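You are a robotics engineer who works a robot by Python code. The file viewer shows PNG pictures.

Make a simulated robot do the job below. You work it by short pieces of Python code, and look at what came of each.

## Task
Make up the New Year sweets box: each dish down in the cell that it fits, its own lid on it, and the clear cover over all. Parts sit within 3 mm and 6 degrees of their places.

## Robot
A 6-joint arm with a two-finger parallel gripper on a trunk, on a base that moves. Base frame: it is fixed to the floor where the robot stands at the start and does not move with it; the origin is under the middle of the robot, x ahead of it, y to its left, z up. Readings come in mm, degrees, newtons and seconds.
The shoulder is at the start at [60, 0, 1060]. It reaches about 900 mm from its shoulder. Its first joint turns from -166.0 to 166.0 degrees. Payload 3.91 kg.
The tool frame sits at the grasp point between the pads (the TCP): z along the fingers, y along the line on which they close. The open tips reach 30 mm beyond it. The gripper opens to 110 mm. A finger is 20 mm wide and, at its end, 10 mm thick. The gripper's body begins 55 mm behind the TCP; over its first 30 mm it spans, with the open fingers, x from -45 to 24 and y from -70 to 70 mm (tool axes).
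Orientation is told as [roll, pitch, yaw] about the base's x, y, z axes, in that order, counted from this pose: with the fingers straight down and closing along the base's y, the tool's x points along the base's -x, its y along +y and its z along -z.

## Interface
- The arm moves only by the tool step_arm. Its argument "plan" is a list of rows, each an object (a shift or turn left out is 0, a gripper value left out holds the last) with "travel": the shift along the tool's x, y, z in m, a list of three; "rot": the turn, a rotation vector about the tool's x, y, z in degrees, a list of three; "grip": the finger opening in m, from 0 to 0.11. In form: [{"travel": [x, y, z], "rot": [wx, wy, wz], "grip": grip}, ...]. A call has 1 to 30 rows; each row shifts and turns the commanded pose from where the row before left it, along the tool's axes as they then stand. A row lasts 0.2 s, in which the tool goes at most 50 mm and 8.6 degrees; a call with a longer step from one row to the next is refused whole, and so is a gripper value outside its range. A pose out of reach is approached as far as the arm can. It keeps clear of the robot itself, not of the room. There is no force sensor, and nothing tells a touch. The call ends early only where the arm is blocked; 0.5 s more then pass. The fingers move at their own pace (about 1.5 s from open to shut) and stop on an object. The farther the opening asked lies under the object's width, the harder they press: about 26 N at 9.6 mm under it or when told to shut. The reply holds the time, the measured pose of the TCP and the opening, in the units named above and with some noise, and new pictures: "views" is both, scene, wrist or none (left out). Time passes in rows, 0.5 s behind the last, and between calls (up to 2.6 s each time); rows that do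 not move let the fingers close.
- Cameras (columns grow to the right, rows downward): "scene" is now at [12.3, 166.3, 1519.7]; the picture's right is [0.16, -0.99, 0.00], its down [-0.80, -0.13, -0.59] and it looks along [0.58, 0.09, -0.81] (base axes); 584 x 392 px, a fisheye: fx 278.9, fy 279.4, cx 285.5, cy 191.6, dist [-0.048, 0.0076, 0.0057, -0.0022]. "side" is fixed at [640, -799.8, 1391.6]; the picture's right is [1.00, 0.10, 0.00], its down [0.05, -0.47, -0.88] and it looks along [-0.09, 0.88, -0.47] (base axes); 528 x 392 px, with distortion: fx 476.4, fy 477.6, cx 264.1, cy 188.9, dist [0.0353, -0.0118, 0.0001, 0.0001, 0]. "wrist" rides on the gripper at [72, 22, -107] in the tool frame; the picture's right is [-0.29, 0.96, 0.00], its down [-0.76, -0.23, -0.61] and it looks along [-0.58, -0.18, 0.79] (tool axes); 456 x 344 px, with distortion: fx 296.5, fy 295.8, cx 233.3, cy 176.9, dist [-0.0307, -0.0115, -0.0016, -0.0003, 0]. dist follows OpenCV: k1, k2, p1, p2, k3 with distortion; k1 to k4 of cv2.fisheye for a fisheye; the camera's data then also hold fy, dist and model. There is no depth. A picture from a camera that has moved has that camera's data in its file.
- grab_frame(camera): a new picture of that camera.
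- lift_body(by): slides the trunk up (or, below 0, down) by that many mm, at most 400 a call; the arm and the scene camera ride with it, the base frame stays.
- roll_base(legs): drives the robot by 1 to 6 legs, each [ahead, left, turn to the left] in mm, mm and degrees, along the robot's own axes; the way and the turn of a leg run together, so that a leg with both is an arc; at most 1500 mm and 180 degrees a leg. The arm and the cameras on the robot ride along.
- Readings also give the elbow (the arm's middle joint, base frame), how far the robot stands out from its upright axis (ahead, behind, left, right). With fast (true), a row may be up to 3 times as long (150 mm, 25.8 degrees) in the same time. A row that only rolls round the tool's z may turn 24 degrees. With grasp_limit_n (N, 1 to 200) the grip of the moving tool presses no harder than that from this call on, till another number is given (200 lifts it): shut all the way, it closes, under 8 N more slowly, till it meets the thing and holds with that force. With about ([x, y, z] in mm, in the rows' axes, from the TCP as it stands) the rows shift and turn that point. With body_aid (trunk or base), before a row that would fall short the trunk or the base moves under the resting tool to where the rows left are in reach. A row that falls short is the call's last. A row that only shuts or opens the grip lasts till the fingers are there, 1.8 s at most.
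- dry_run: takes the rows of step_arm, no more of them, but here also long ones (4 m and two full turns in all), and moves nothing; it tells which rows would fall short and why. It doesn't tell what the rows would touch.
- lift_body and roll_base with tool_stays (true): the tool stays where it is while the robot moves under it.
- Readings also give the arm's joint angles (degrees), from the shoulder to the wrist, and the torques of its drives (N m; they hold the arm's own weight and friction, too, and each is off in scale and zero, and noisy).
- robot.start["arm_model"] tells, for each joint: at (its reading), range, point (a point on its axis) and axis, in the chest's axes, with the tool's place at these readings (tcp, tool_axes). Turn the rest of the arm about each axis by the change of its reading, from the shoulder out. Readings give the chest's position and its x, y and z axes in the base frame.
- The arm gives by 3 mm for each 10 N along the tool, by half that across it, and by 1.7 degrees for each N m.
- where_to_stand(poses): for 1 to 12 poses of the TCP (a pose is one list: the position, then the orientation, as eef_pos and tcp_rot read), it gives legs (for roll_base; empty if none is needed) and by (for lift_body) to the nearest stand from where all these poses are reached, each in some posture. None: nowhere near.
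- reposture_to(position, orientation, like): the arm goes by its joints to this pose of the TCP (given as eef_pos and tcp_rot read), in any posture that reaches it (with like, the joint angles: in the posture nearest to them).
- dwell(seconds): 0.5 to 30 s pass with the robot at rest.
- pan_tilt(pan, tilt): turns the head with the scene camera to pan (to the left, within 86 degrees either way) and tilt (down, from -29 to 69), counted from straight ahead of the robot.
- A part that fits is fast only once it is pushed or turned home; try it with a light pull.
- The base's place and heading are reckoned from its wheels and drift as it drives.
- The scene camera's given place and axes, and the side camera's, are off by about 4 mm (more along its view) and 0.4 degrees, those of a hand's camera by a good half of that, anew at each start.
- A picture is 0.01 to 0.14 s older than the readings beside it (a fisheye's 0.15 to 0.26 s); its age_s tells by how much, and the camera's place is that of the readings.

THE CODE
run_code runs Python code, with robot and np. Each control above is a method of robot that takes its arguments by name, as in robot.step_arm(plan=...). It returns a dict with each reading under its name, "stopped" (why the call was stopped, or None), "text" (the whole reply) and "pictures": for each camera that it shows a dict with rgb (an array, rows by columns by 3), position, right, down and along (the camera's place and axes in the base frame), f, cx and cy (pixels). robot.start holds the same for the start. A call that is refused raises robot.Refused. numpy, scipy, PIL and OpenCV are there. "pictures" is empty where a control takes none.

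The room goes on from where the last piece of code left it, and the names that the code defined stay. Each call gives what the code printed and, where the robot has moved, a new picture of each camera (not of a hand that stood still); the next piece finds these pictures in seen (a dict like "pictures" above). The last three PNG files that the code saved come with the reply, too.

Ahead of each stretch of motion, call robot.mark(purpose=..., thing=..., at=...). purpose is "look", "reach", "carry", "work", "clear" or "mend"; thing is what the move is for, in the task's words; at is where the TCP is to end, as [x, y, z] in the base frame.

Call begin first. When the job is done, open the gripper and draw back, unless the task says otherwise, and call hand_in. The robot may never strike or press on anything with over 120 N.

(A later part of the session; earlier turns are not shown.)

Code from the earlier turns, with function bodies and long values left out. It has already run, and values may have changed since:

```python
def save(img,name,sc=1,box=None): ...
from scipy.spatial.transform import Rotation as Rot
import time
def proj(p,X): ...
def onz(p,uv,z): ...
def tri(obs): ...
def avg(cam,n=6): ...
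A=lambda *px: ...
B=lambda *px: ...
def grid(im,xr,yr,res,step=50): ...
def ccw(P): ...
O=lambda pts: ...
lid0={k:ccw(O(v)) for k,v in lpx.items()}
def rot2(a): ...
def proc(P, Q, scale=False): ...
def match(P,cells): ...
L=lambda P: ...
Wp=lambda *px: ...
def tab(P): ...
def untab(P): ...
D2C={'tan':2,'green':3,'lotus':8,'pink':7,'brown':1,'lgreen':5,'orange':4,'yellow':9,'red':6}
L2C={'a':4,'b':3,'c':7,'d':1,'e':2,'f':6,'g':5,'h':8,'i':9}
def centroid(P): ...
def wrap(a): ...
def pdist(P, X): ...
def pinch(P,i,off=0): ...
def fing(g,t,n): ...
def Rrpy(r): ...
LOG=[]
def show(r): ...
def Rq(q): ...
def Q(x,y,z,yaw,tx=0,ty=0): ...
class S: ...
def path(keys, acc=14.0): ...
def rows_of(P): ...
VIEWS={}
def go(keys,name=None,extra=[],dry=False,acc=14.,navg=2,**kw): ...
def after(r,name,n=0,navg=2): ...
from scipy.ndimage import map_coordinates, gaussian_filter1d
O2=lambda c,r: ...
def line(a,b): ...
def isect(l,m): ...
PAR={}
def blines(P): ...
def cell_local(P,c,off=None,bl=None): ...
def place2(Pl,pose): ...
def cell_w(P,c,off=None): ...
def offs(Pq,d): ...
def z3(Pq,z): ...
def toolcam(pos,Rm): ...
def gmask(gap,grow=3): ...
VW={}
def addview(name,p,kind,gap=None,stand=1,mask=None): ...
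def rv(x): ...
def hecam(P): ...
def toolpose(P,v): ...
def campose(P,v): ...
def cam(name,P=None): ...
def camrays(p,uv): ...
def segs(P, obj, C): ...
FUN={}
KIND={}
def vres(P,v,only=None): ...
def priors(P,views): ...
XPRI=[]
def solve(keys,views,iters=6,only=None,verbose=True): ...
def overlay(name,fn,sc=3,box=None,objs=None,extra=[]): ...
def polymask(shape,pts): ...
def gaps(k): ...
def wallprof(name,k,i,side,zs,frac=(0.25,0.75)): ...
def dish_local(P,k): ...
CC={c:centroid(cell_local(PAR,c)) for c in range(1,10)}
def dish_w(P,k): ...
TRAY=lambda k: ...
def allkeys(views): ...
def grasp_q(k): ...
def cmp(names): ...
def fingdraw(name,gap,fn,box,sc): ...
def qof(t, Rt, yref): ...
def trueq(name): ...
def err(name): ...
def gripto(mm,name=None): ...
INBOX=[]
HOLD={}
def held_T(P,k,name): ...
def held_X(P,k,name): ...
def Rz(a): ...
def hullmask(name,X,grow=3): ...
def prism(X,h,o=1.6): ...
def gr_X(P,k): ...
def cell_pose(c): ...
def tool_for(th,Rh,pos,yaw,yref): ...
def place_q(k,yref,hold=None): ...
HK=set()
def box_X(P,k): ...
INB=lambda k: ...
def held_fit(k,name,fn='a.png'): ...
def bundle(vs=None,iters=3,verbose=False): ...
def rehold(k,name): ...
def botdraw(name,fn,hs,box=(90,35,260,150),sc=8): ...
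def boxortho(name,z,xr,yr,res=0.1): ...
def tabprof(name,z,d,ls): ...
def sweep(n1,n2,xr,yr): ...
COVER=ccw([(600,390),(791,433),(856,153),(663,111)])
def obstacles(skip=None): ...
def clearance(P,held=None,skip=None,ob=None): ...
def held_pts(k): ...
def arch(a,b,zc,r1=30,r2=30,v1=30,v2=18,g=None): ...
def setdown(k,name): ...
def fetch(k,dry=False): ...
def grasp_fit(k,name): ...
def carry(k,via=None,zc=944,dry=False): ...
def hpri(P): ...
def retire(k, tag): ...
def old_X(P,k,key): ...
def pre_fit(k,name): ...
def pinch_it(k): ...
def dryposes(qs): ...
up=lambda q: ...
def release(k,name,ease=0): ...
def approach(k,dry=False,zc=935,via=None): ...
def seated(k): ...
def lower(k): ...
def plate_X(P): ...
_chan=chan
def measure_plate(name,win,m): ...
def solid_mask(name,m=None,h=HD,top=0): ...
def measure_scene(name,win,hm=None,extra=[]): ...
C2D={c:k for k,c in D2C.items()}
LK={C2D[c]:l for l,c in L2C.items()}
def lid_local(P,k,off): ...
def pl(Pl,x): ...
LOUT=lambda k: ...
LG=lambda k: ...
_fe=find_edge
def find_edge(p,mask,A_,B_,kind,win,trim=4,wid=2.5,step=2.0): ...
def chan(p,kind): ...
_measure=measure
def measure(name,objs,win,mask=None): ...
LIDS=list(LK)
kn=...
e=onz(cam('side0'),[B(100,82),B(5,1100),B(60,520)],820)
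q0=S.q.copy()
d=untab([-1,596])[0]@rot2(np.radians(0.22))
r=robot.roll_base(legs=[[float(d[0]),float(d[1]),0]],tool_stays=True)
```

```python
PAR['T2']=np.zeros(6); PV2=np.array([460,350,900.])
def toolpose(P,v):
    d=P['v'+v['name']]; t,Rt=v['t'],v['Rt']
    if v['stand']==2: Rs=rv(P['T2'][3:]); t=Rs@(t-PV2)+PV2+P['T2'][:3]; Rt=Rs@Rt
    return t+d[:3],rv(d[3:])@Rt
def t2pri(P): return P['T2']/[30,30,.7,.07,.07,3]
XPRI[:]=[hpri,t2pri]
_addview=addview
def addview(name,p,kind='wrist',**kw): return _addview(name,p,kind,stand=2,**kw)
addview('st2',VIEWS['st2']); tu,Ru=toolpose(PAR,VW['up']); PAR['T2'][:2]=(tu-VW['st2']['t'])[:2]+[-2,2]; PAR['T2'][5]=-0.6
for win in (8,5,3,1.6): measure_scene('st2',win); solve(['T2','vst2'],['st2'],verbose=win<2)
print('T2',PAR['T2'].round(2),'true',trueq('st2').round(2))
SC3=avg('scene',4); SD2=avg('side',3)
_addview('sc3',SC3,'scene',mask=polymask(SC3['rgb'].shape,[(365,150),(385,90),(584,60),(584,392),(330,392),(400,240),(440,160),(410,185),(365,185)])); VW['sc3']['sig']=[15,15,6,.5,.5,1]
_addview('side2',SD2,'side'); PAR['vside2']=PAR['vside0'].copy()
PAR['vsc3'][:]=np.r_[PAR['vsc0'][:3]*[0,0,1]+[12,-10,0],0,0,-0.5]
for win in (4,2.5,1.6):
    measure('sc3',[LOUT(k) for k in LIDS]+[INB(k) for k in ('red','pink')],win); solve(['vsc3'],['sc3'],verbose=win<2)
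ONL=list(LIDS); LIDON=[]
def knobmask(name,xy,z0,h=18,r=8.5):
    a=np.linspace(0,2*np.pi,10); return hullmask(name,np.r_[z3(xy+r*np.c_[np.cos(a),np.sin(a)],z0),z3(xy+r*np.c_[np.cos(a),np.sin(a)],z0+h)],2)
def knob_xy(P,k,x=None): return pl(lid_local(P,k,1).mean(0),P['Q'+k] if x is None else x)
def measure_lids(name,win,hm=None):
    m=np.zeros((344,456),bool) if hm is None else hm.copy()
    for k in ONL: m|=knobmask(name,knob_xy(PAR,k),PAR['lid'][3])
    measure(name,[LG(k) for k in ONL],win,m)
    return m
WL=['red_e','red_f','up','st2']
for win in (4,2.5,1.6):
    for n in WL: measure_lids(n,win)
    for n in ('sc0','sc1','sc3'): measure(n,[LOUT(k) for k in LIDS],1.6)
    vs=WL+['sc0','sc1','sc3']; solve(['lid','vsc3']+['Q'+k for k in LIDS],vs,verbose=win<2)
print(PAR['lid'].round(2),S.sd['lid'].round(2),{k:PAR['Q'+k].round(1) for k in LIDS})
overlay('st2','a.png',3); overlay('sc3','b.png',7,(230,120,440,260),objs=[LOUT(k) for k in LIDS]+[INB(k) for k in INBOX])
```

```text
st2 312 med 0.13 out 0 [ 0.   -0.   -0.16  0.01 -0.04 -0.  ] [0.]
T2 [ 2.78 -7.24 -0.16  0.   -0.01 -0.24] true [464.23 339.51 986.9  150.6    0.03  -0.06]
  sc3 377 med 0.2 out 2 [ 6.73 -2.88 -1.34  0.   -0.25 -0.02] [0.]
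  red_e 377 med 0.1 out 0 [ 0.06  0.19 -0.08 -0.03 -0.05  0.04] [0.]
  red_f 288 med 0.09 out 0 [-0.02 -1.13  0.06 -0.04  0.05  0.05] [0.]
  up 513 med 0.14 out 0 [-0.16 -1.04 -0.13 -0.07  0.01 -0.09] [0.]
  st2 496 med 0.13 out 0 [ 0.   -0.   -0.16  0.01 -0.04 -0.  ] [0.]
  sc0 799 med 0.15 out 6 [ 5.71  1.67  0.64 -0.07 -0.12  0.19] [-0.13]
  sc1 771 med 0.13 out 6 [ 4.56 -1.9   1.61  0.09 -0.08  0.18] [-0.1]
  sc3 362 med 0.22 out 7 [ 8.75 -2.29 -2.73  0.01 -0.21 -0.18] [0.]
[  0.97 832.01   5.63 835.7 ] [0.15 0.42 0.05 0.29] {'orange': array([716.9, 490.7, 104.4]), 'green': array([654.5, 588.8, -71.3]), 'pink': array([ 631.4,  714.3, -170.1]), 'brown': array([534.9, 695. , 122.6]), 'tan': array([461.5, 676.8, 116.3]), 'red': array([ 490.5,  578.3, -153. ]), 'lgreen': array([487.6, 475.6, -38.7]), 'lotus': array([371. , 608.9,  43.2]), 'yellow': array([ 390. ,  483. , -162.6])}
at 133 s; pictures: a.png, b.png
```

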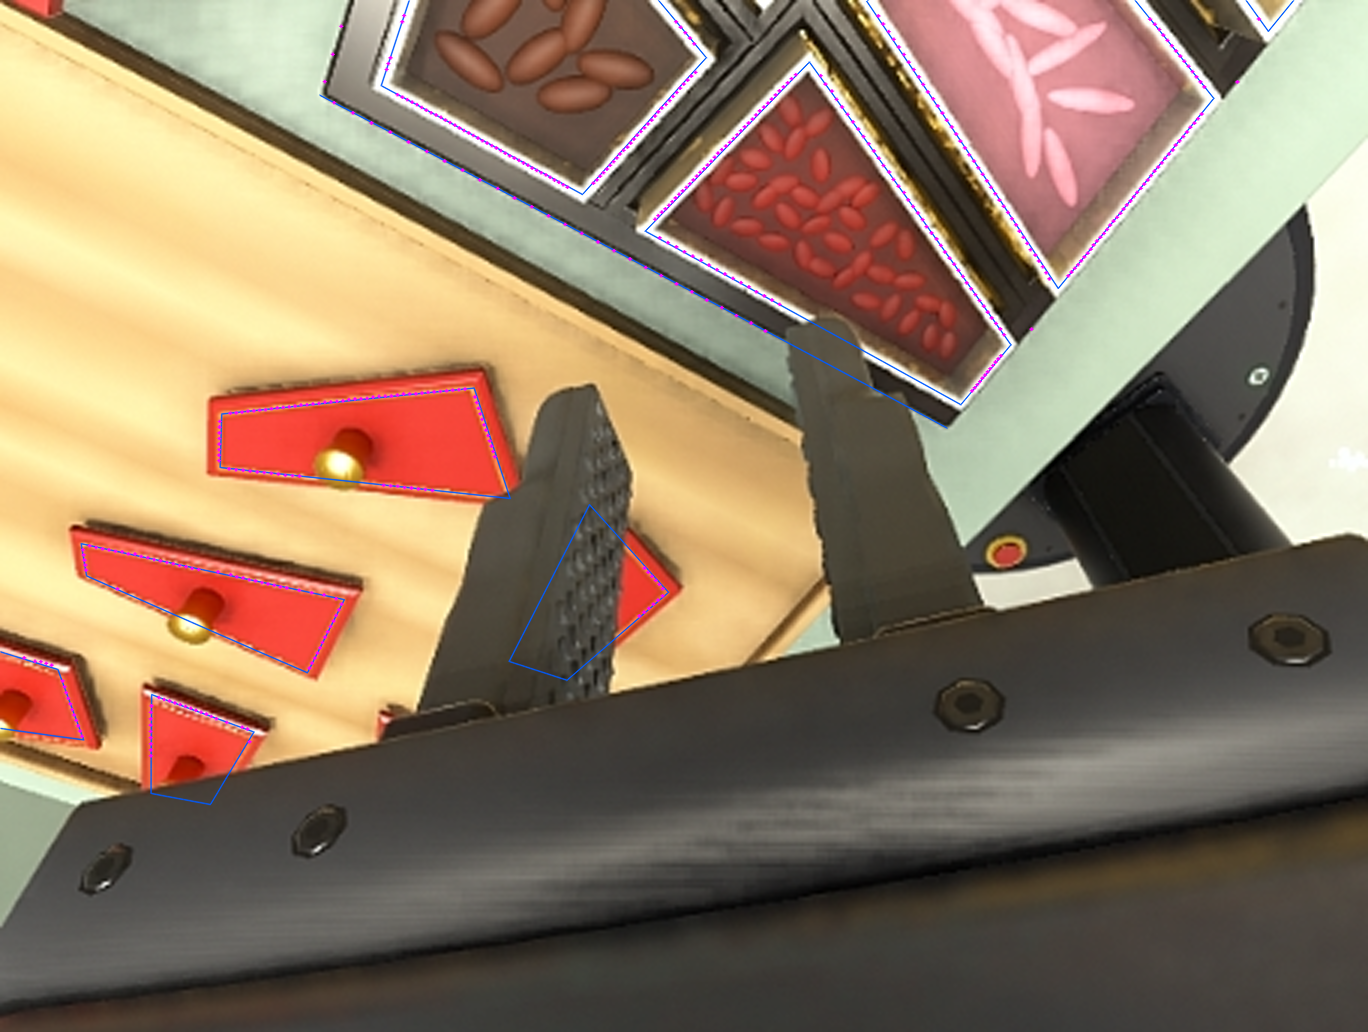

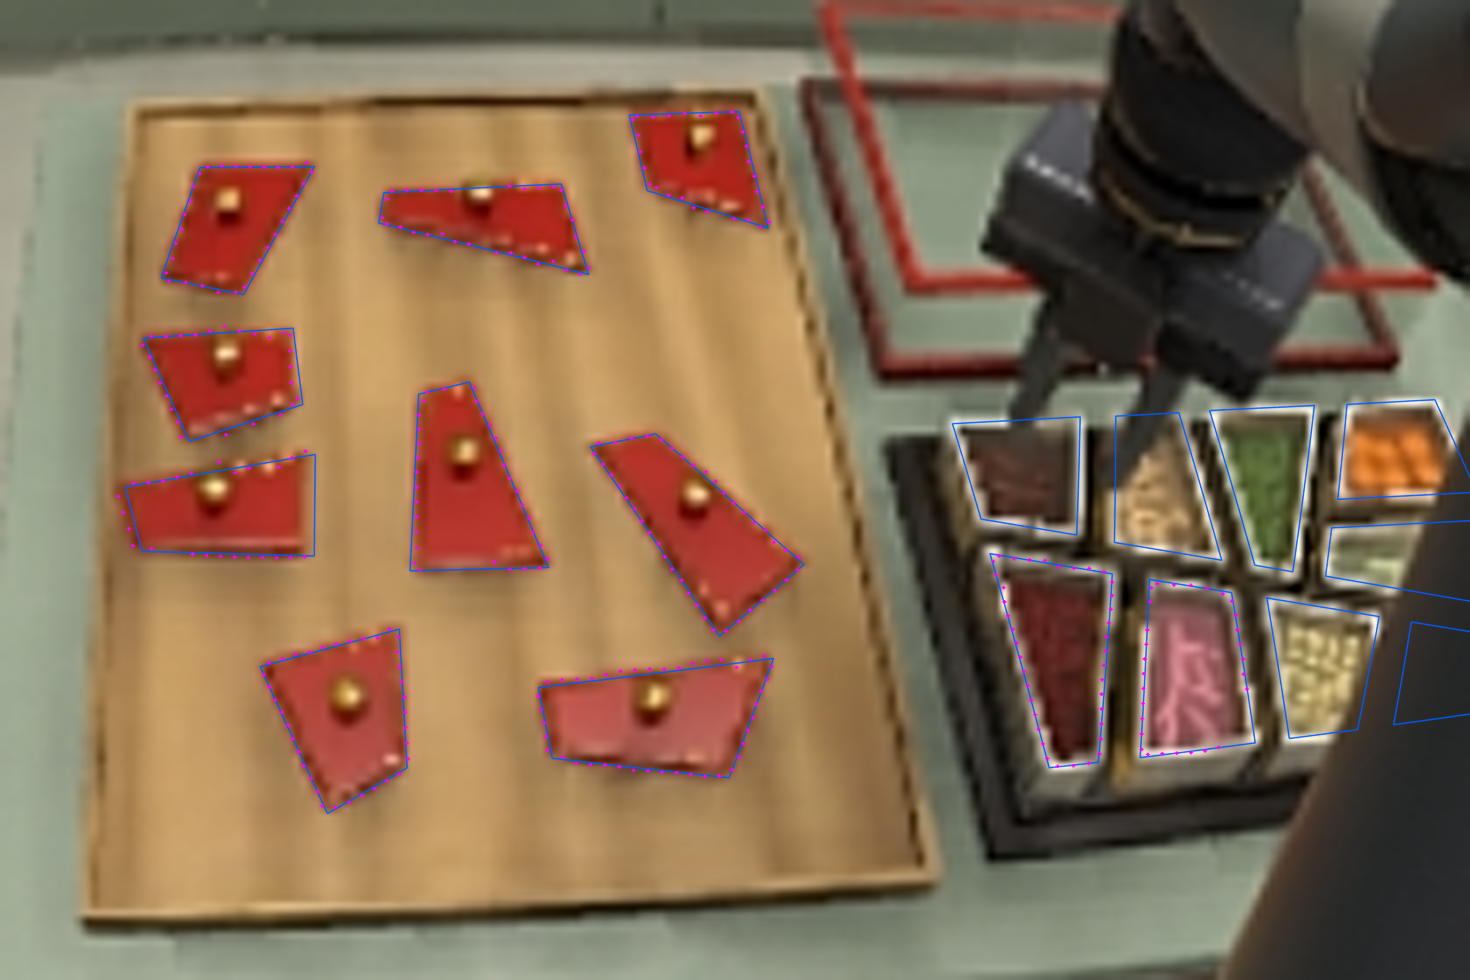

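```python
def measure_lids(name,win,hm=None):
    m=np.zeros((344,456),bool) if hm is None else hm.copy(); C=cam(name)['position']
    for k in ONL: m|=knobmask(name,knob_xy(PAR,k),PAR['lid'][3])
    near=[k for k in ONL if np.linalg.norm(PAR['Q'+k][:2]-C[:2])<1.15*(C[2]-836)]
    for k in ONL:
        if k not in near: VW[name]['meas'].pop(LG(k),None)
    measure(name,[LG(k) for k in near],win,m)
for win in (3,2,1.6):
    for n in WL: measure_lids(n,win)
    for n in ('sc0','sc1','sc3'): measure(n,[LOUT(k) for k in LIDS],win)
    vs=WL+['sc0','sc1','sc3']; solve(['lid','vsc3','vsc0','vsc1']+['Q'+k for k in LIDS],vs,verbose=win<2)
print(PAR['lid'].round(2),S.sd['lid'].round(2),{k:PAR['Q'+k].round(1) for k in LIDS})
S.q=trueq('st2')-[0,0,0.8,0,0,0]; VW['st2']['p']['cmd']=S.q.copy(); S.grip=32.
SH2=np.array([30.8,356.]); E0=np.r_[0,0,0.7,0,0,0]
LPLAN={'yellow':(140,0,-183.4),'lgreen':(-30,0,53),'orange':(11,-14,-90),'green':(-55,0,85),'pink':(31,-14,-175),'red':(-115,0,167),'brown':(70,0,-107),'tan':(25,0,-103),'lotus':(-35,0,-29)}
def lid_q(k):
    yaw,lean,_=LPLAN[k]; q=Q(0,0,0,yaw,0,lean); Rt=Rq(q)
    tip=np.r_[knob_xy(PAR,k),PAR['lid'][3]+2.5+10*abs(np.sin(np.radians(lean)))]
    # the middle of the knob lies on the tool's axis
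    mid=tip+[0,0,6]; q[:3]=mid-Rt[:,2]*(32.8-6/np.cos(np.radians(lean))); return q
for k in LPLAN:
    q=lid_q(k); w_=q[:3]-205*Rq(q)[:,2]; az=np.degrees(np.arctan2(*(w_[:2]-SH2)[::-1])); print(k,q.round(0),'wrist r',np.linalg.norm(w_[:2]-SH2).round(),'q7',round(az-q[3]),'after',round(-20-q[3]-LPLAN[k][2]))
def circ(xy,z,r): a=np.linspace(0,2*np.pi,25)[:-1]; return z3(xy+r*np.c_[np.cos(a),np.sin(a)],z)
def lid_approach(k,zc=942,dry=False):
    g=lid_q(k)-E0; pre=g+[0,0,27,0,0,0]
    ks=arch(S.q,pre,zc,r1=26,r2=45) if S.q[2]<zc else [dict(q=np.r_[pre[:2],zc-12,pre[3:]],r=50),dict(q=pre,v=18)]
    P=path(ks); print(len(P)-1,'rows; clearance',clearance(P[2:]))
    if dry: return go(ks,dry=True)
    robot.mark(purpose='reach',thing='lid of the '+k+' dish',at=[float(x) for x in g[:3]])
    r=go(ks,k+'_L1')
    if r['stopped']: return
    return lid_pre(k,k+'_L1')
def lid_pre(k,name):
    if name not in VW: addview(name,VIEWS[name])
    HK.clear(); old={j:PAR['Q'+j].copy() for j in ONL}
    XPRI.append(lambda P:np.concatenate([(P['Q'+j]-old[j])/[.8,.8,.6] for j in ONL]))
    for win in (6,3,1.6):
        measure_lids(name,win); solve(['v'+name]+['Q'+j for j in ONL],[name],verbose=win<2)
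    XPRI.pop(); ms=VW[name]['meas'].get(LG(k),[]); n=[len(m['uv']) for m in ms]
    print('points',n,'lid moved',(PAR['Q'+k]-old[k]).round(2),'true-cmd',err(name).round(2))
    xy=knob_xy(PAR,k); overlay(name,'a.png',3,extra=[(circ(xy,PAR['lid'][3],6),(0,255,0)),(circ(xy,PAR['lid'][3]+14,7),(0,255,0))])
    return sum(n)>45
lid_approach('yellow')
```

```text
red_e 377 med 0.1 out 0 [ 0.06  0.19 -0.08 -0.03 -0.05  0.04] [0.]
  red_f 217 med 0.1 out 0 [-0.02 -1.13  0.06 -0.04  0.05  0.05] [0.]
  up 427 med 0.15 out 0 [-0.16 -1.04 -0.13 -0.07  0.01 -0.09] [0.]
  st2 403 med 0.14 out 0 [ 0.   -0.   -0.16  0.01 -0.04 -0.  ] [0.]
  sc0 800 med 0.14 out 2 [ 5.61  2.08  0.04 -0.09 -0.14  0.17] [-0.13]
  sc1 775 med 0.14 out 7 [ 4.37 -1.23  1.31  0.05 -0.1   0.16] [-0.1]
  sc3 371 med 0.21 out 1 [ 8.14 -3.51 -3.21  0.01 -0.25 -0.05] [0.]
[  1.04 831.78   5.68 836.56] [0.16 0.75 0.07 0.55] {'orange': array([716.9, 490.7, 104.4]), 'green': array([654.5, 588.7, -71.3]), 'pink': array([ 631.3,  714.3, -170. ]), 'brown': array([533.5, 696.8, 120.9]), 'tan': array([459.7, 681.2, 115.8]), 'red': array([ 490.3,  577.5, -153.1]), 'lgreen': array([487.7, 475.1, -38.6]), 'lotus': array([370.9, 608.7,  43.3]), 'yellow': array([ 390.6,  482.3, -162.7])}
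yellow [389. 486. 872. 140.   0.   0.] wrist r 381.0 q7 -120 after 23
lgreen [492. 478. 872. -30.   0.   0.] wrist r 477.0 q7 45 after -43
orange [710. 492. 873.  11.   0. -14.] wrist r 643.0 q7 0 after 59
green [655. 596. 872. -55.   0.   0.] wrist r 669.0 q7 76 after -50
pink [624. 712. 873.  31.   0. -14.] wrist r 642.0 q7 0 after 124
red [ 497.  580.  872. -115.    0.    0.] wrist r 517.0 q7 141 after -72
brown [533. 694. 872.  70.   0.   0.] wrist r 606.0 q7 -36 after 17
tan [458. 684. 872.  25.   0.   0.] wrist r 539.0 q7 12 after 58
lotus [369. 607. 872. -35.   0.   0.] wrist r 421.0 q7 72 after 44
8 rows; clearance {}
yellow_L1 rows 8 t 134.7 cmd [388.7 485.9 898.2 140.    0.    0. ] meas [386.0, 492.9, 899.0] [0.1, -0.1, 140.4] gap 31.6 q [-19.1, 34.7, 0.0, 103.8, 0.1, 41.6, -120.3] chest [-32.2, 360.7, 1059.4]
   cam in cmd tool frame [  64.5   19.1 -106.1] [-0.5843 -0.1711  0.7933] [-0.2848  0.9585 -0.0031]
  yellow_L1 212 med 0.04 out 0 [ 0.44 -0.25  1.25  0.11 -0.05 -0.02] [0.]
points [29, 6, 27, 40] lid moved [-0.17  0.46  0.11] true-cmd [-0.74 -0.54  0.25  0.17  0.04 -0.07]
at 135 s; pictures: scene, wrist, side, a.png
```

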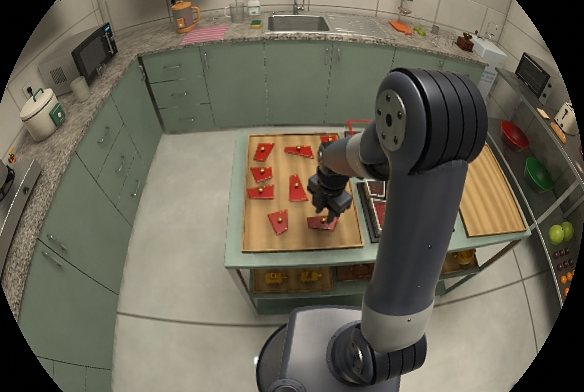

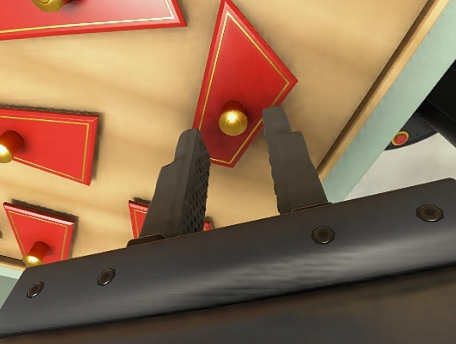

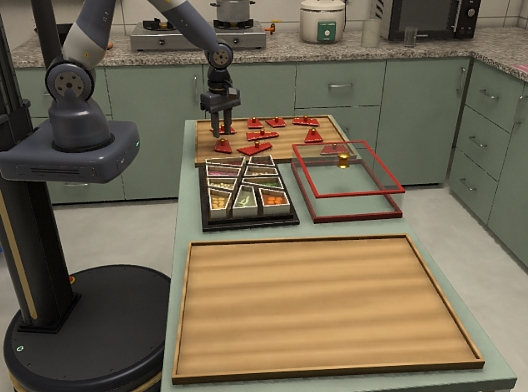

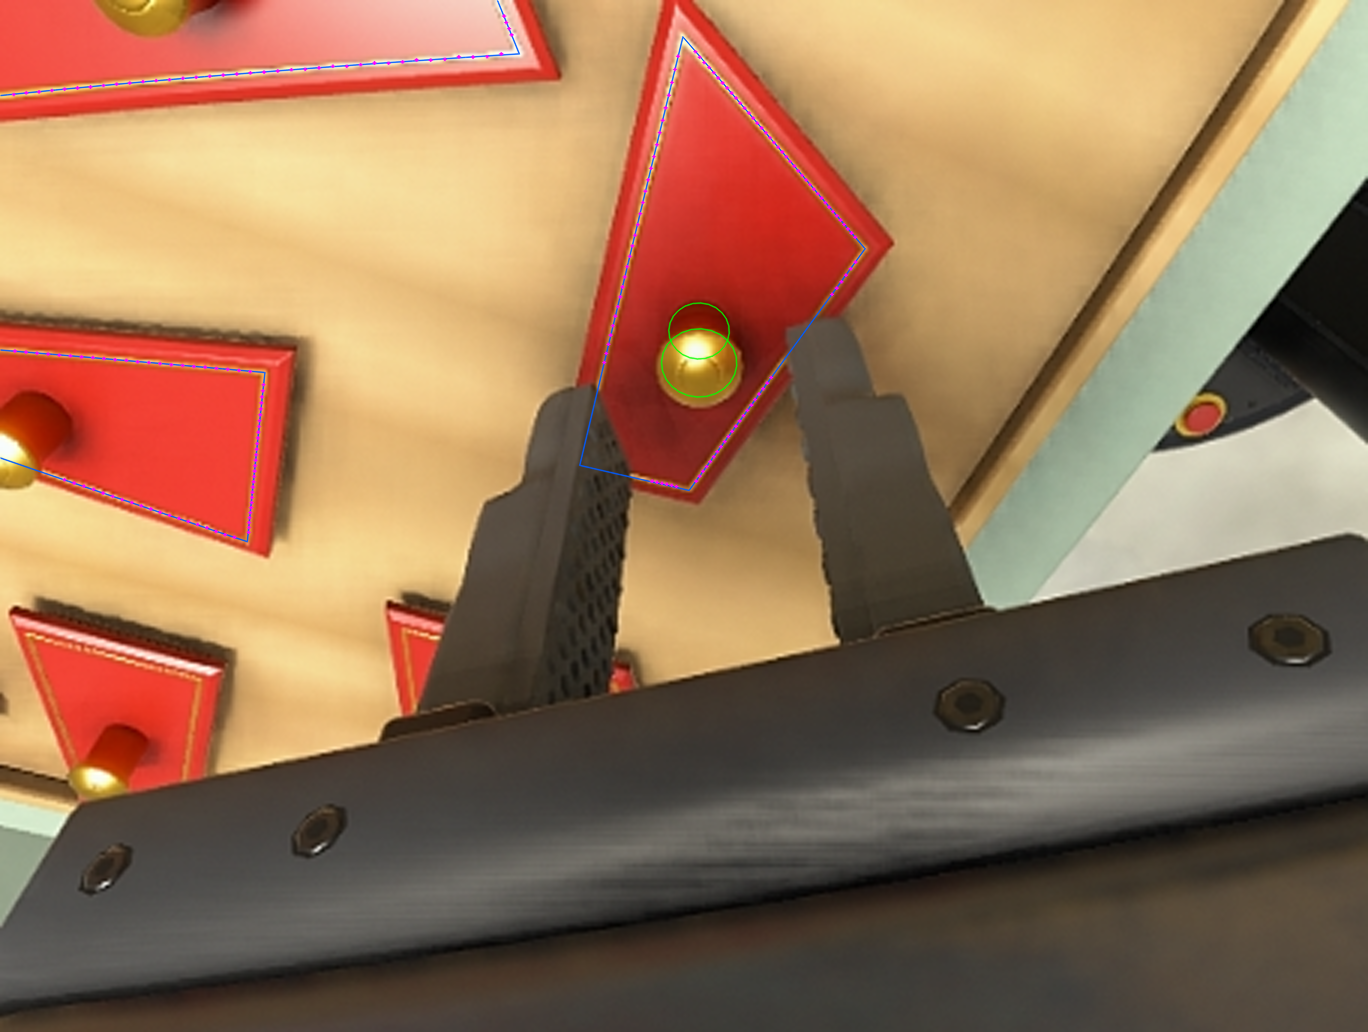

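```python
def bundle2(extra=[],verbose=False):
    vs=[n for n in VW if VW[n]['stand']==2 or n in('up','red_e','red_f','lgreen_e','yellow_e','pink_e','brown_e','green_e','lotus_e','orange_e','sc0','sc1','sc3','side2')]
    used={o for n in vs for o in VW[n]['meas']}
    ex=['H'+o[3] for o in used if o[0]=='fun' and o[1] in('held','hlid')]; HK.clear(); HK.update(ex)
    ex+=['B'+k for k in INBOX]+['Q'+k for k in LIDS]+['N'+k for k in LIDON]+['lid','T2','hd']+['g'+o[2] for o in used if o[0]=='fun' and o[1]=='glid']+(['zon'] if LIDON else [])
    b0={k:PAR[k].copy() for k in ex if k[0] in 'BQNg' or k=='zon'}; XPRI.append(lambda P:np.concatenate([(P[k]-v)/1.5 for k,v in b0.items()]))
    solve(ex+['v'+n for n in vs]+extra,vs,iters=3,verbose=verbose); HK.clear(); XPRI.pop()
    print({k:PAR[k].round(2) for k in['lid','T2','hd']+(['zon'] if LIDON else [])},{k:PAR['B'+k].round(1).tolist() for k in INBOX},{k:PAR['N'+k].round(1).tolist() for k in LIDON})
t0=time.time(); bundle2(); print(time.time()-t0)
def edgeprof(name,k,i,z,offs_):
    p=cam(name); out=[]
    for o in offs_:
        Pq=pl(lid_local(PAR,k,o),PAR['Q'+k]); X=z3(Pq[i]+np.linspace(.3,.7,20)[:,None]*(Pq[(i+1)%4]-Pq[i]),z); uv=proj(p,X)
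        out.append([map_coordinates(p['rgbf'][...,c],uv[:,::-1].T,order=1).mean() for c in range(3)])
    return np.array(out)
zt=PAR['lid'][3]; o_=np.arange(5,-8,-0.1)
for name,k in [('yellow_L1','yellow'),('yellow_L1','red'),('yellow_L1','brown'),('red_f','lgreen'),('red_f','yellow'),('st2','lgreen'),('st2','red')]:
    C=cam(name)['position']; Pq=pl(lid_local(PAR,k,1),PAR['Q'+k])
    for i in range(4):
        ms=VW[name]['meas'].get(LG(k))
        if not ms or len(ms[i]['uv'])<14: continue
        l=line(Pq[i],Pq[(i+1)%4]); tn=(l[:2]@C[:2]-l[2])/(C[2]-zt); pr=edgeprof(name,k,i,zt,o_); c=(pr[:,0]-pr[:,1])/(pr[:,0]+pr[:,1]+10); g=-np.gradient(c); j=np.argmax(g*(o_<3.8))
        print(name,k,i,'tan',round(tn,2),'silhouette inset',round(o_[j],1))
```

```text
{'lid': array([  1.03, 831.47,   5.63, 835.61]), 'T2': array([ 3.28, -7.14,  0.02,  0.03, -0.01, -0.23]), 'hd': array([33.31])} {'tan': [-0.2, -0.5, 0.1], 'green': [-0.0, -0.1, -0.3], 'lotus': [0.4, -0.2, -0.2], 'brown': [0.5, -0.1, -0.2], 'pink': [0.6, -0.2, 0.2], 'orange': [-0.6, -0.4, 0.2], 'lgreen': [0.5, 0.4, -0.1], 'yellow': [0.5, 0.2, 0.1], 'red': [0.6, 0.4, -0.2]} {}
13.042572736740112
yellow_L1 yellow 0 tan -0.0 silhouette inset 1.3
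yellow_L1 yellow 2 tan -0.38 silhouette inset 2.2
yellow_L1 yellow 3 tan 0.08 silhouette inset 0.9
yellow_L1 red 1 tan -1.02 silhouette inset 3.3
yellow_L1 red 2 tan 0.29 silhouette inset 0.2
yellow_L1 red 3 tan 0.54 silhouette inset -0.6
red_f lgreen 1 tan 0.36 silhouette inset 0.1
st2 lgreen 0 tan -0.75 silhouette inset 2.2
st2 lgreen 2 tan 0.48 silhouette inset -0.7
at 135 s; pictures: none, as the robot has not moved
```

```python
PAR['zon']=np.array([866.2]); HL=11.7
FUN['glid']=lambda P,k:z3(pl(lid_local(P,k,P['lid'][2]),P['g'+k]),P['lid'][3]); KIND['glid']='gold'
def hlid_X(P,k,name,off=None):
    t,Rm=held_T(P,'L'+k,name); return z3(lid_local(P,k,P['lid'][2] if off is None else off),0)@Rm.T+t
FUN['hlid']=hlid_X; KIND['hlid']='gold'
def onbox(P,k,x,off): return place2(pl(lid_local(P,k,off),x)+CC[D2C[k]],P['box'])
FUN['non']=lambda P,k:z3(onbox(P,k,P['N'+k],P['lid'][2]),P['zon'][0]); KIND['non']='gold'; NON=lambda k:('fun','non',k)
def lid_grip(k):
    g=lid_q(k)-(err(k+'_L1')*0.7+E0*0.3); name=k+'_L2'
    r=go([dict(q=g,v=11)],name,extra=[{},{'grip':0.0}],acc=9)
    if r['stopped']: return
    addview(name,VIEWS[name]); old=PAR['Q'+k].copy(); PAR['g'+k]=old.copy(); ONL.remove(k); obj=('fun','glid',k); HK.clear()
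    XPRI.append(lambda P:(P['g'+k]-old)/[1.5,1.5,1.5])
    for win in (5,2.5,1.6):
        hm=hullmask(name,prism(z3(pl(lid_local(PAR,k,1),PAR['g'+k]),PAR['lid'][3]),4,0))
        measure_lids(name,win,hm); measure(name,[obj],win,knobmask(name,knob_xy(PAR,k,PAR['g'+k]),PAR['lid'][3])); solve(['v'+name,'g'+k],[name],verbose=win<2)
    XPRI.pop(); x=PAR['g'+k]; t,Rt=toolpose(PAR,VW[name]); HOLD['L'+k]=(Rt.T@(np.r_[x[:2],PAR['lid'][3]]-t),Rt.T@Rz(x[2]))
    print('lid moved',(x-old).round(2),'true-cmd',err(name).round(2),'knob foot in tool',(Rt.T@(np.r_[knob_xy(PAR,k,x),PAR['lid'][3]]-t)).round(1),'points',[len(m['uv']) for m in VW[name]['meas'][obj]],r['joint torques'])
    overlay(name,'b.png',2); return 9<r['finger_gap']<18
print(lid_grip('yellow'))
```

```text
yellow_L2 rows 6 t 136.4 cmd [389.  487.  870.8 139.9  -0.    0. ] meas [386.9, 494.2, 872.5] [-0.1, 0.2, 139.9] gap 14.4 q [-19.3, 38.5, 0.0, 104.2, -0.2, 37.0, -119.5] chest [-32.1, 360.8, 1059.4]
   cam in cmd tool frame [  64.8   18.5 -107.1] [-0.5799 -0.1784  0.795 ] [-0.2893  0.9573  0.004 ]
  yellow_L2 113 med 0.04 out 0 [-0.48 -0.11  0.12 -0.    0.02 -0.03] [0.]
lid moved [ 0.97  0.77 -0.12] true-cmd [ 0.59  0.4   0.07 -0.09  0.28  0.19] knob foot in tool [-0.2 -0.1 35.3] points [22, 0, 13, 40] [-0.24, -13.77, -1.24, -2.46, 0.08, 0.02, 0.13]
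True
at 136 s; pictures: scene, wrist, side, b.png
```

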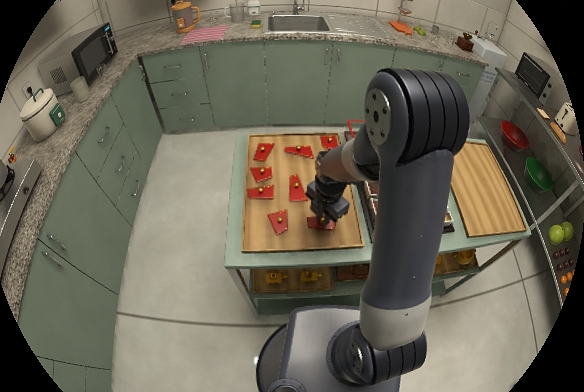

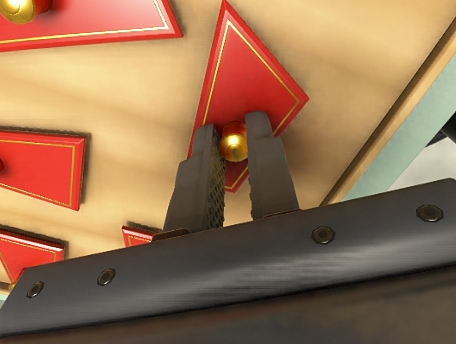

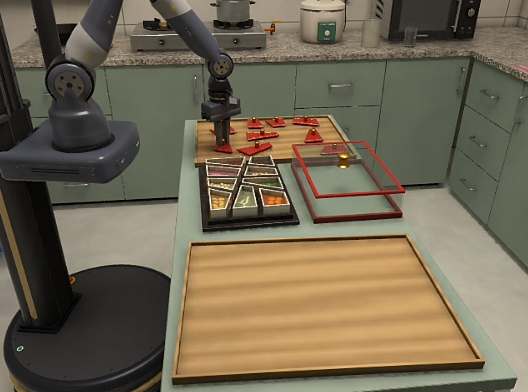

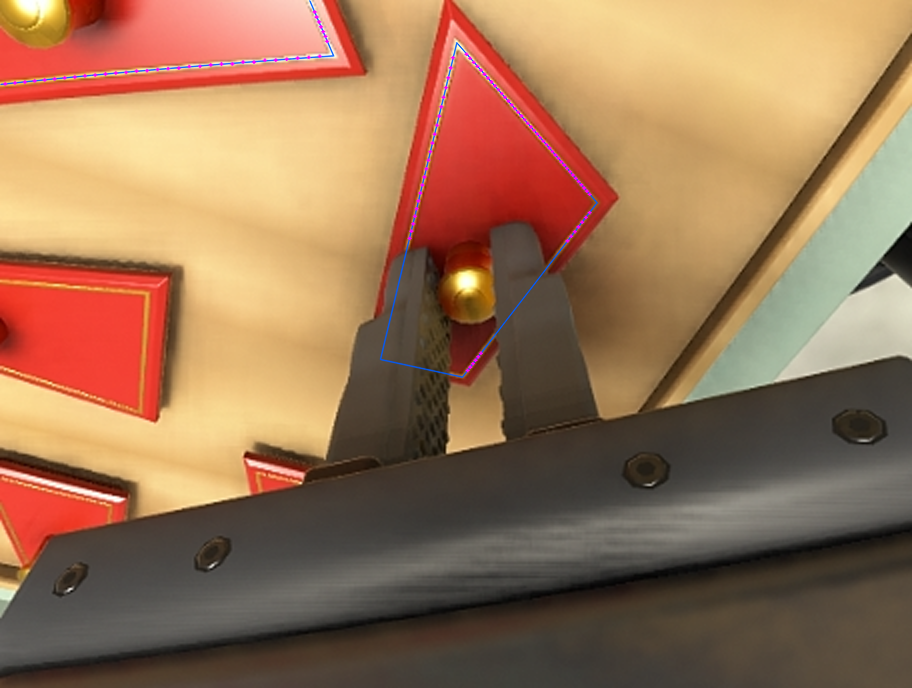

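```python
def sq(xy,r): return xy+r*np.array([[-1,-1],[1,-1],[1,1],[-1,1.]])
def obstacles(skip=None):
    ob=[(k,offs(box_X(PAR,k)[:,:2],1.5),867. if k in LIDON else 862.) for k in INBOX if k!=skip]
    ob+=[('knob '+k,sq(onbox(PAR,k,PAR['N'+k],1).mean(0),8),885.) for k in LIDON]
    ob+=[('trayknob '+k,sq(knob_xy(PAR,k),8),854.) for k in ONL]
    return ob+[('cover',offs(COVER,5),888.),('coverknob',ccw([(707,252),(747,252),(747,292),(707,292)]),918.)]
def lid_pts(k):
    Pl=lid_local(PAR,k,1); Pl=np.concatenate([np.linspace(Pl[i],Pl[(i+1)%4],6) for i in range(4)])
    return z3(Pl,-HL)@HOLD['L'+k][1].T+HOLD['L'+k][0]
def lid_target(k):
    x=PAR['B'+k]; return np.r_[place2(x[:2]+CC[D2C[k]],PAR['box']),np.degrees(PAR['box'][2])+x[2]]
def lid_place_q(k,hold=None):
    tg=lid_target(k); th,Rh=hold or HOLD['L'+k]; Rt=Rz(tg[2])@Rh.T; yref=LPLAN[k][0]+LPLAN[k][2]
    return qof(np.r_[tg[:2],PAR['zon'][0]]-Rt@th,Rt,yref)
def measure_box(name,win,hm=None,skip=None):
    m=np.zeros((344,456),bool) if hm is None else hm.copy(); km=m.copy(); lm=m.copy()
    for k in LIDON:
        km|=knobmask(name,onbox(PAR,k,PAR['N'+k],1).mean(0),PAR['zon'][0]); lm|=hullmask(name,prism(z3(onbox(PAR,k,PAR['N'+k],1),PAR['zon'][0]),4.5,0),2)
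    C=cam(name)['position']
    measure(name,[INB(k) for k in INBOX if k not in LIDON and k!=skip],win,km|lm)
    near=[k for k in LIDON if np.linalg.norm(lid_target(k)[:2]-C[:2])<1.25*(C[2]-866)]
    measure(name,[NON(k) for k in near],win,km)
    measure_plate(name,win,solid_mask(name,km|lm))
def lid_fit(k,name,fn='a.png'):
    if name not in VW: addview(name,VIEWS[name])
    PAR['H'+name]=np.zeros(6); HK.clear(); obj=('fun','hlid',k,name)
    XPRI.append(lambda P:P['H'+name]/[1,.3,.5,.7,1.5,1])
    for win in (5,2.5,1.6):
        hm=hullmask(name,prism(hlid_X(PAR,k,name,1),4.5,0),5); measure_box(name,win,hm,skip=k)
        t,Rm=held_T(PAR,'L'+k,name); kb=t+Rm@np.r_[lid_local(PAR,k,1).mean(0),0]
        measure(name,[obj],win,knobmask(name,kb[:2],kb[2]))
        solve(['v'+name,'H'+name],[name],verbose=win<2)
    XPRI.pop(); t,Rm=held_T(PAR,'L'+k,name); print('held delta',PAR['H'+name].round(2),'sd',S.sd['H'+name].round(2),'tool sd',S.sd['v'+name].round(2),'true-cmd',err(name).round(2))
    tt,Rt=toolpose(PAR,VW[name]); tg=lid_target(k); S.off=t-np.r_[tg[:2],PAR['zon']]; S.roff=Rot.from_matrix(Rm@Rz(tg[2]).T).as_rotvec(degrees=True)
    print('lid off',S.off.round(2),'rot off',S.roff.round(2))
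    if fn: overlay(name,fn,3)
    return (Rt.T@(t-tt),Rt.T@Rm)
def lid_carry(k,zc=946,dry=False):
    pq=lid_place_q(k); hv=pq-E0+[0,0,14,0,0,0]; q0=S.q.copy()
    ks=arch(q0,hv,zc,r1=50,r2=20,v1=32,v2=15)
    P=path(ks,13); print(len(P)-1,'rows; clearance',clearance(P,lid_pts(k)))
    if dry: return go(ks,dry=True,acc=13)
    robot.mark(purpose='carry',thing='lid of the '+k+' dish',at=[float(x) for x in pq[:3]])
    r=go(ks,k+'_L3',acc=13)
    if r['stopped']: return
    S.h=lid_fit(k,k+'_L3')
lid_carry('yellow')
```

```text
28 rows; clearance {'lotus': 14.7, 'lgreen': 15.0, 'yellow': 5.8}
yellow_L3 rows 28 t 143.2 cmd [448.1 115.4 914.8 -43.1   0.3   0.2] meas [448.2, 122.5, 916.9] [-0.1, 0.0, -42.7] gap 14.4 q [30.4, 43.7, 0.0, 82.5, -0.2, 54.0, 13.4] chest [-32.1, 359.2, 1059.5]
   cam in cmd tool frame [  78.7   25.7 -107.8] [-0.5846 -0.1719  0.793 ] [-0.2827  0.9592 -0.0004]
  yellow_L3 297 med 0.1 out 0 [-0.02  1.9  -0.53  0.17  0.12  0.07] [0.]
held delta [-0.05  0.04  0.09  0.07  0.06  0.02] sd [0.14 0.11 0.38 0.56 0.73 0.16] tool sd [0.17 0.14 0.17 0.11 0.1  0.06] true-cmd [ 0.61  2.33  0.3   0.4  -0.    0.18]
lid off [ 0.55  2.39 13.53] rot off [0.12 0.23 0.38]
at 143 s; pictures: scene, wrist, side, a.png
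```

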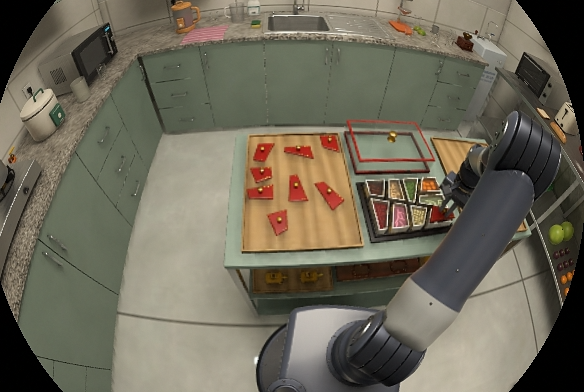

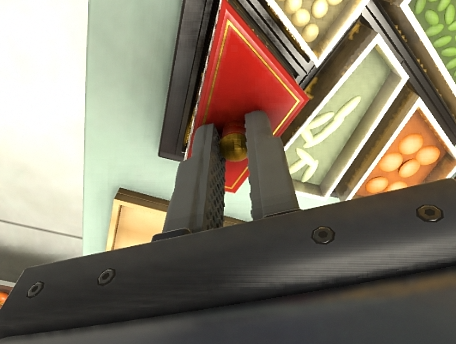

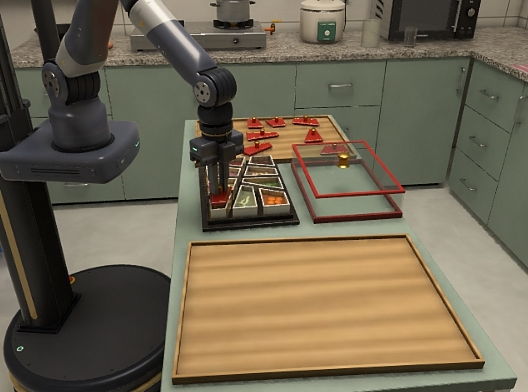

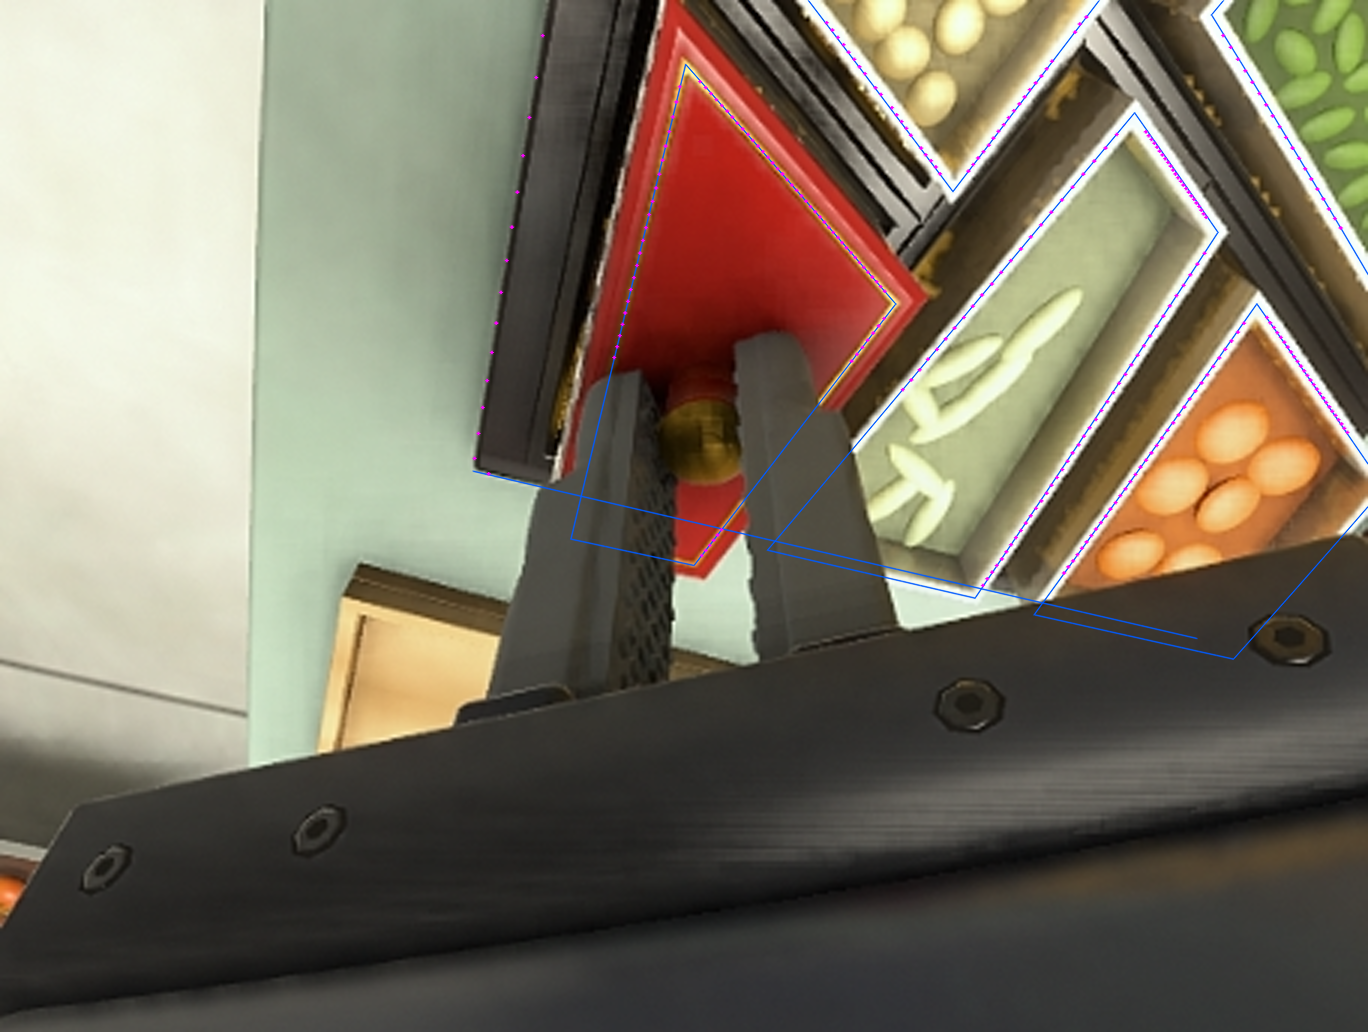

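```python
def lid_lower(k,over=1.0):
    pq=lid_place_q(k,S.h)-err(k+'_L3'); d=pq-S.q; print(d.round(2))
    n=np.hypot(*d[:2]); pq[:2]+=d[:2]/max(n,1e-6)*min(0.3,0.3*n)
    go([dict(q=pq+[0,0,10.5,0,0,0],v=5,r=1.5),dict(q=pq+[0,0,-over,0,0,0],v=4.5)],k+'_L4',acc=8)
    S.h=lid_fit(k,k+'_L4'); print('torques',[r['joint torques'] for r in LOG[-2:]])
    return np.hypot(*S.off[:2])<1.5 and abs(S.off[2])<1.2 and np.abs(S.roff).max()<2
print(lid_lower('yellow'))
SDx=avg('side',2); save(SDx['rgb'],'b.png',12,(195,160,305,235))
```

```text
[ -0.71  -2.33 -13.51  -0.38  -0.07  -0.25]
yellow_L4 rows 4 t 144.3 cmd [447.3 112.8 900.2 -43.5   0.2  -0. ] meas [445.9, 120.1, 903.6] [-0.2, 0.2, -43.2] gap 14.4 q [30.8, 45.1, 0.0, 82.6, -0.2, 52.5, 13.5] chest [-32.5, 359.4, 1059.7]
   cam in cmd tool frame [  78.1   25.6 -109.6] [-0.5804 -0.173   0.7958] [-0.285   0.9586  0.0007]
  yellow_L4 256 med 0.09 out 0 [-0.61  1.6   0.66  0.19  0.23  0.1 ] [0.]
held delta [-0.05  0.07  0.04 -0.02  0.13  0.12] sd [0.14 0.11 0.38 0.56 0.72 0.16] tool sd [0.16 0.12 0.16 0.12 0.1  0.07] true-cmd [-0.1   1.77  2.84  0.3   0.05  0.54]
lid off [-0.94 -0.68  1.61] rot off [ 0.32  0.28 -0.2 ]
torques [[-0.24, -17.1, -1.28, -4.02, 0.06, 0.12, 0.15], [-0.51, -13.67, -1.23, -3.45, 0.14, -0.15, 0.13]]
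False
at 144 s; pictures: scene, wrist, side, a.png, b.png
```

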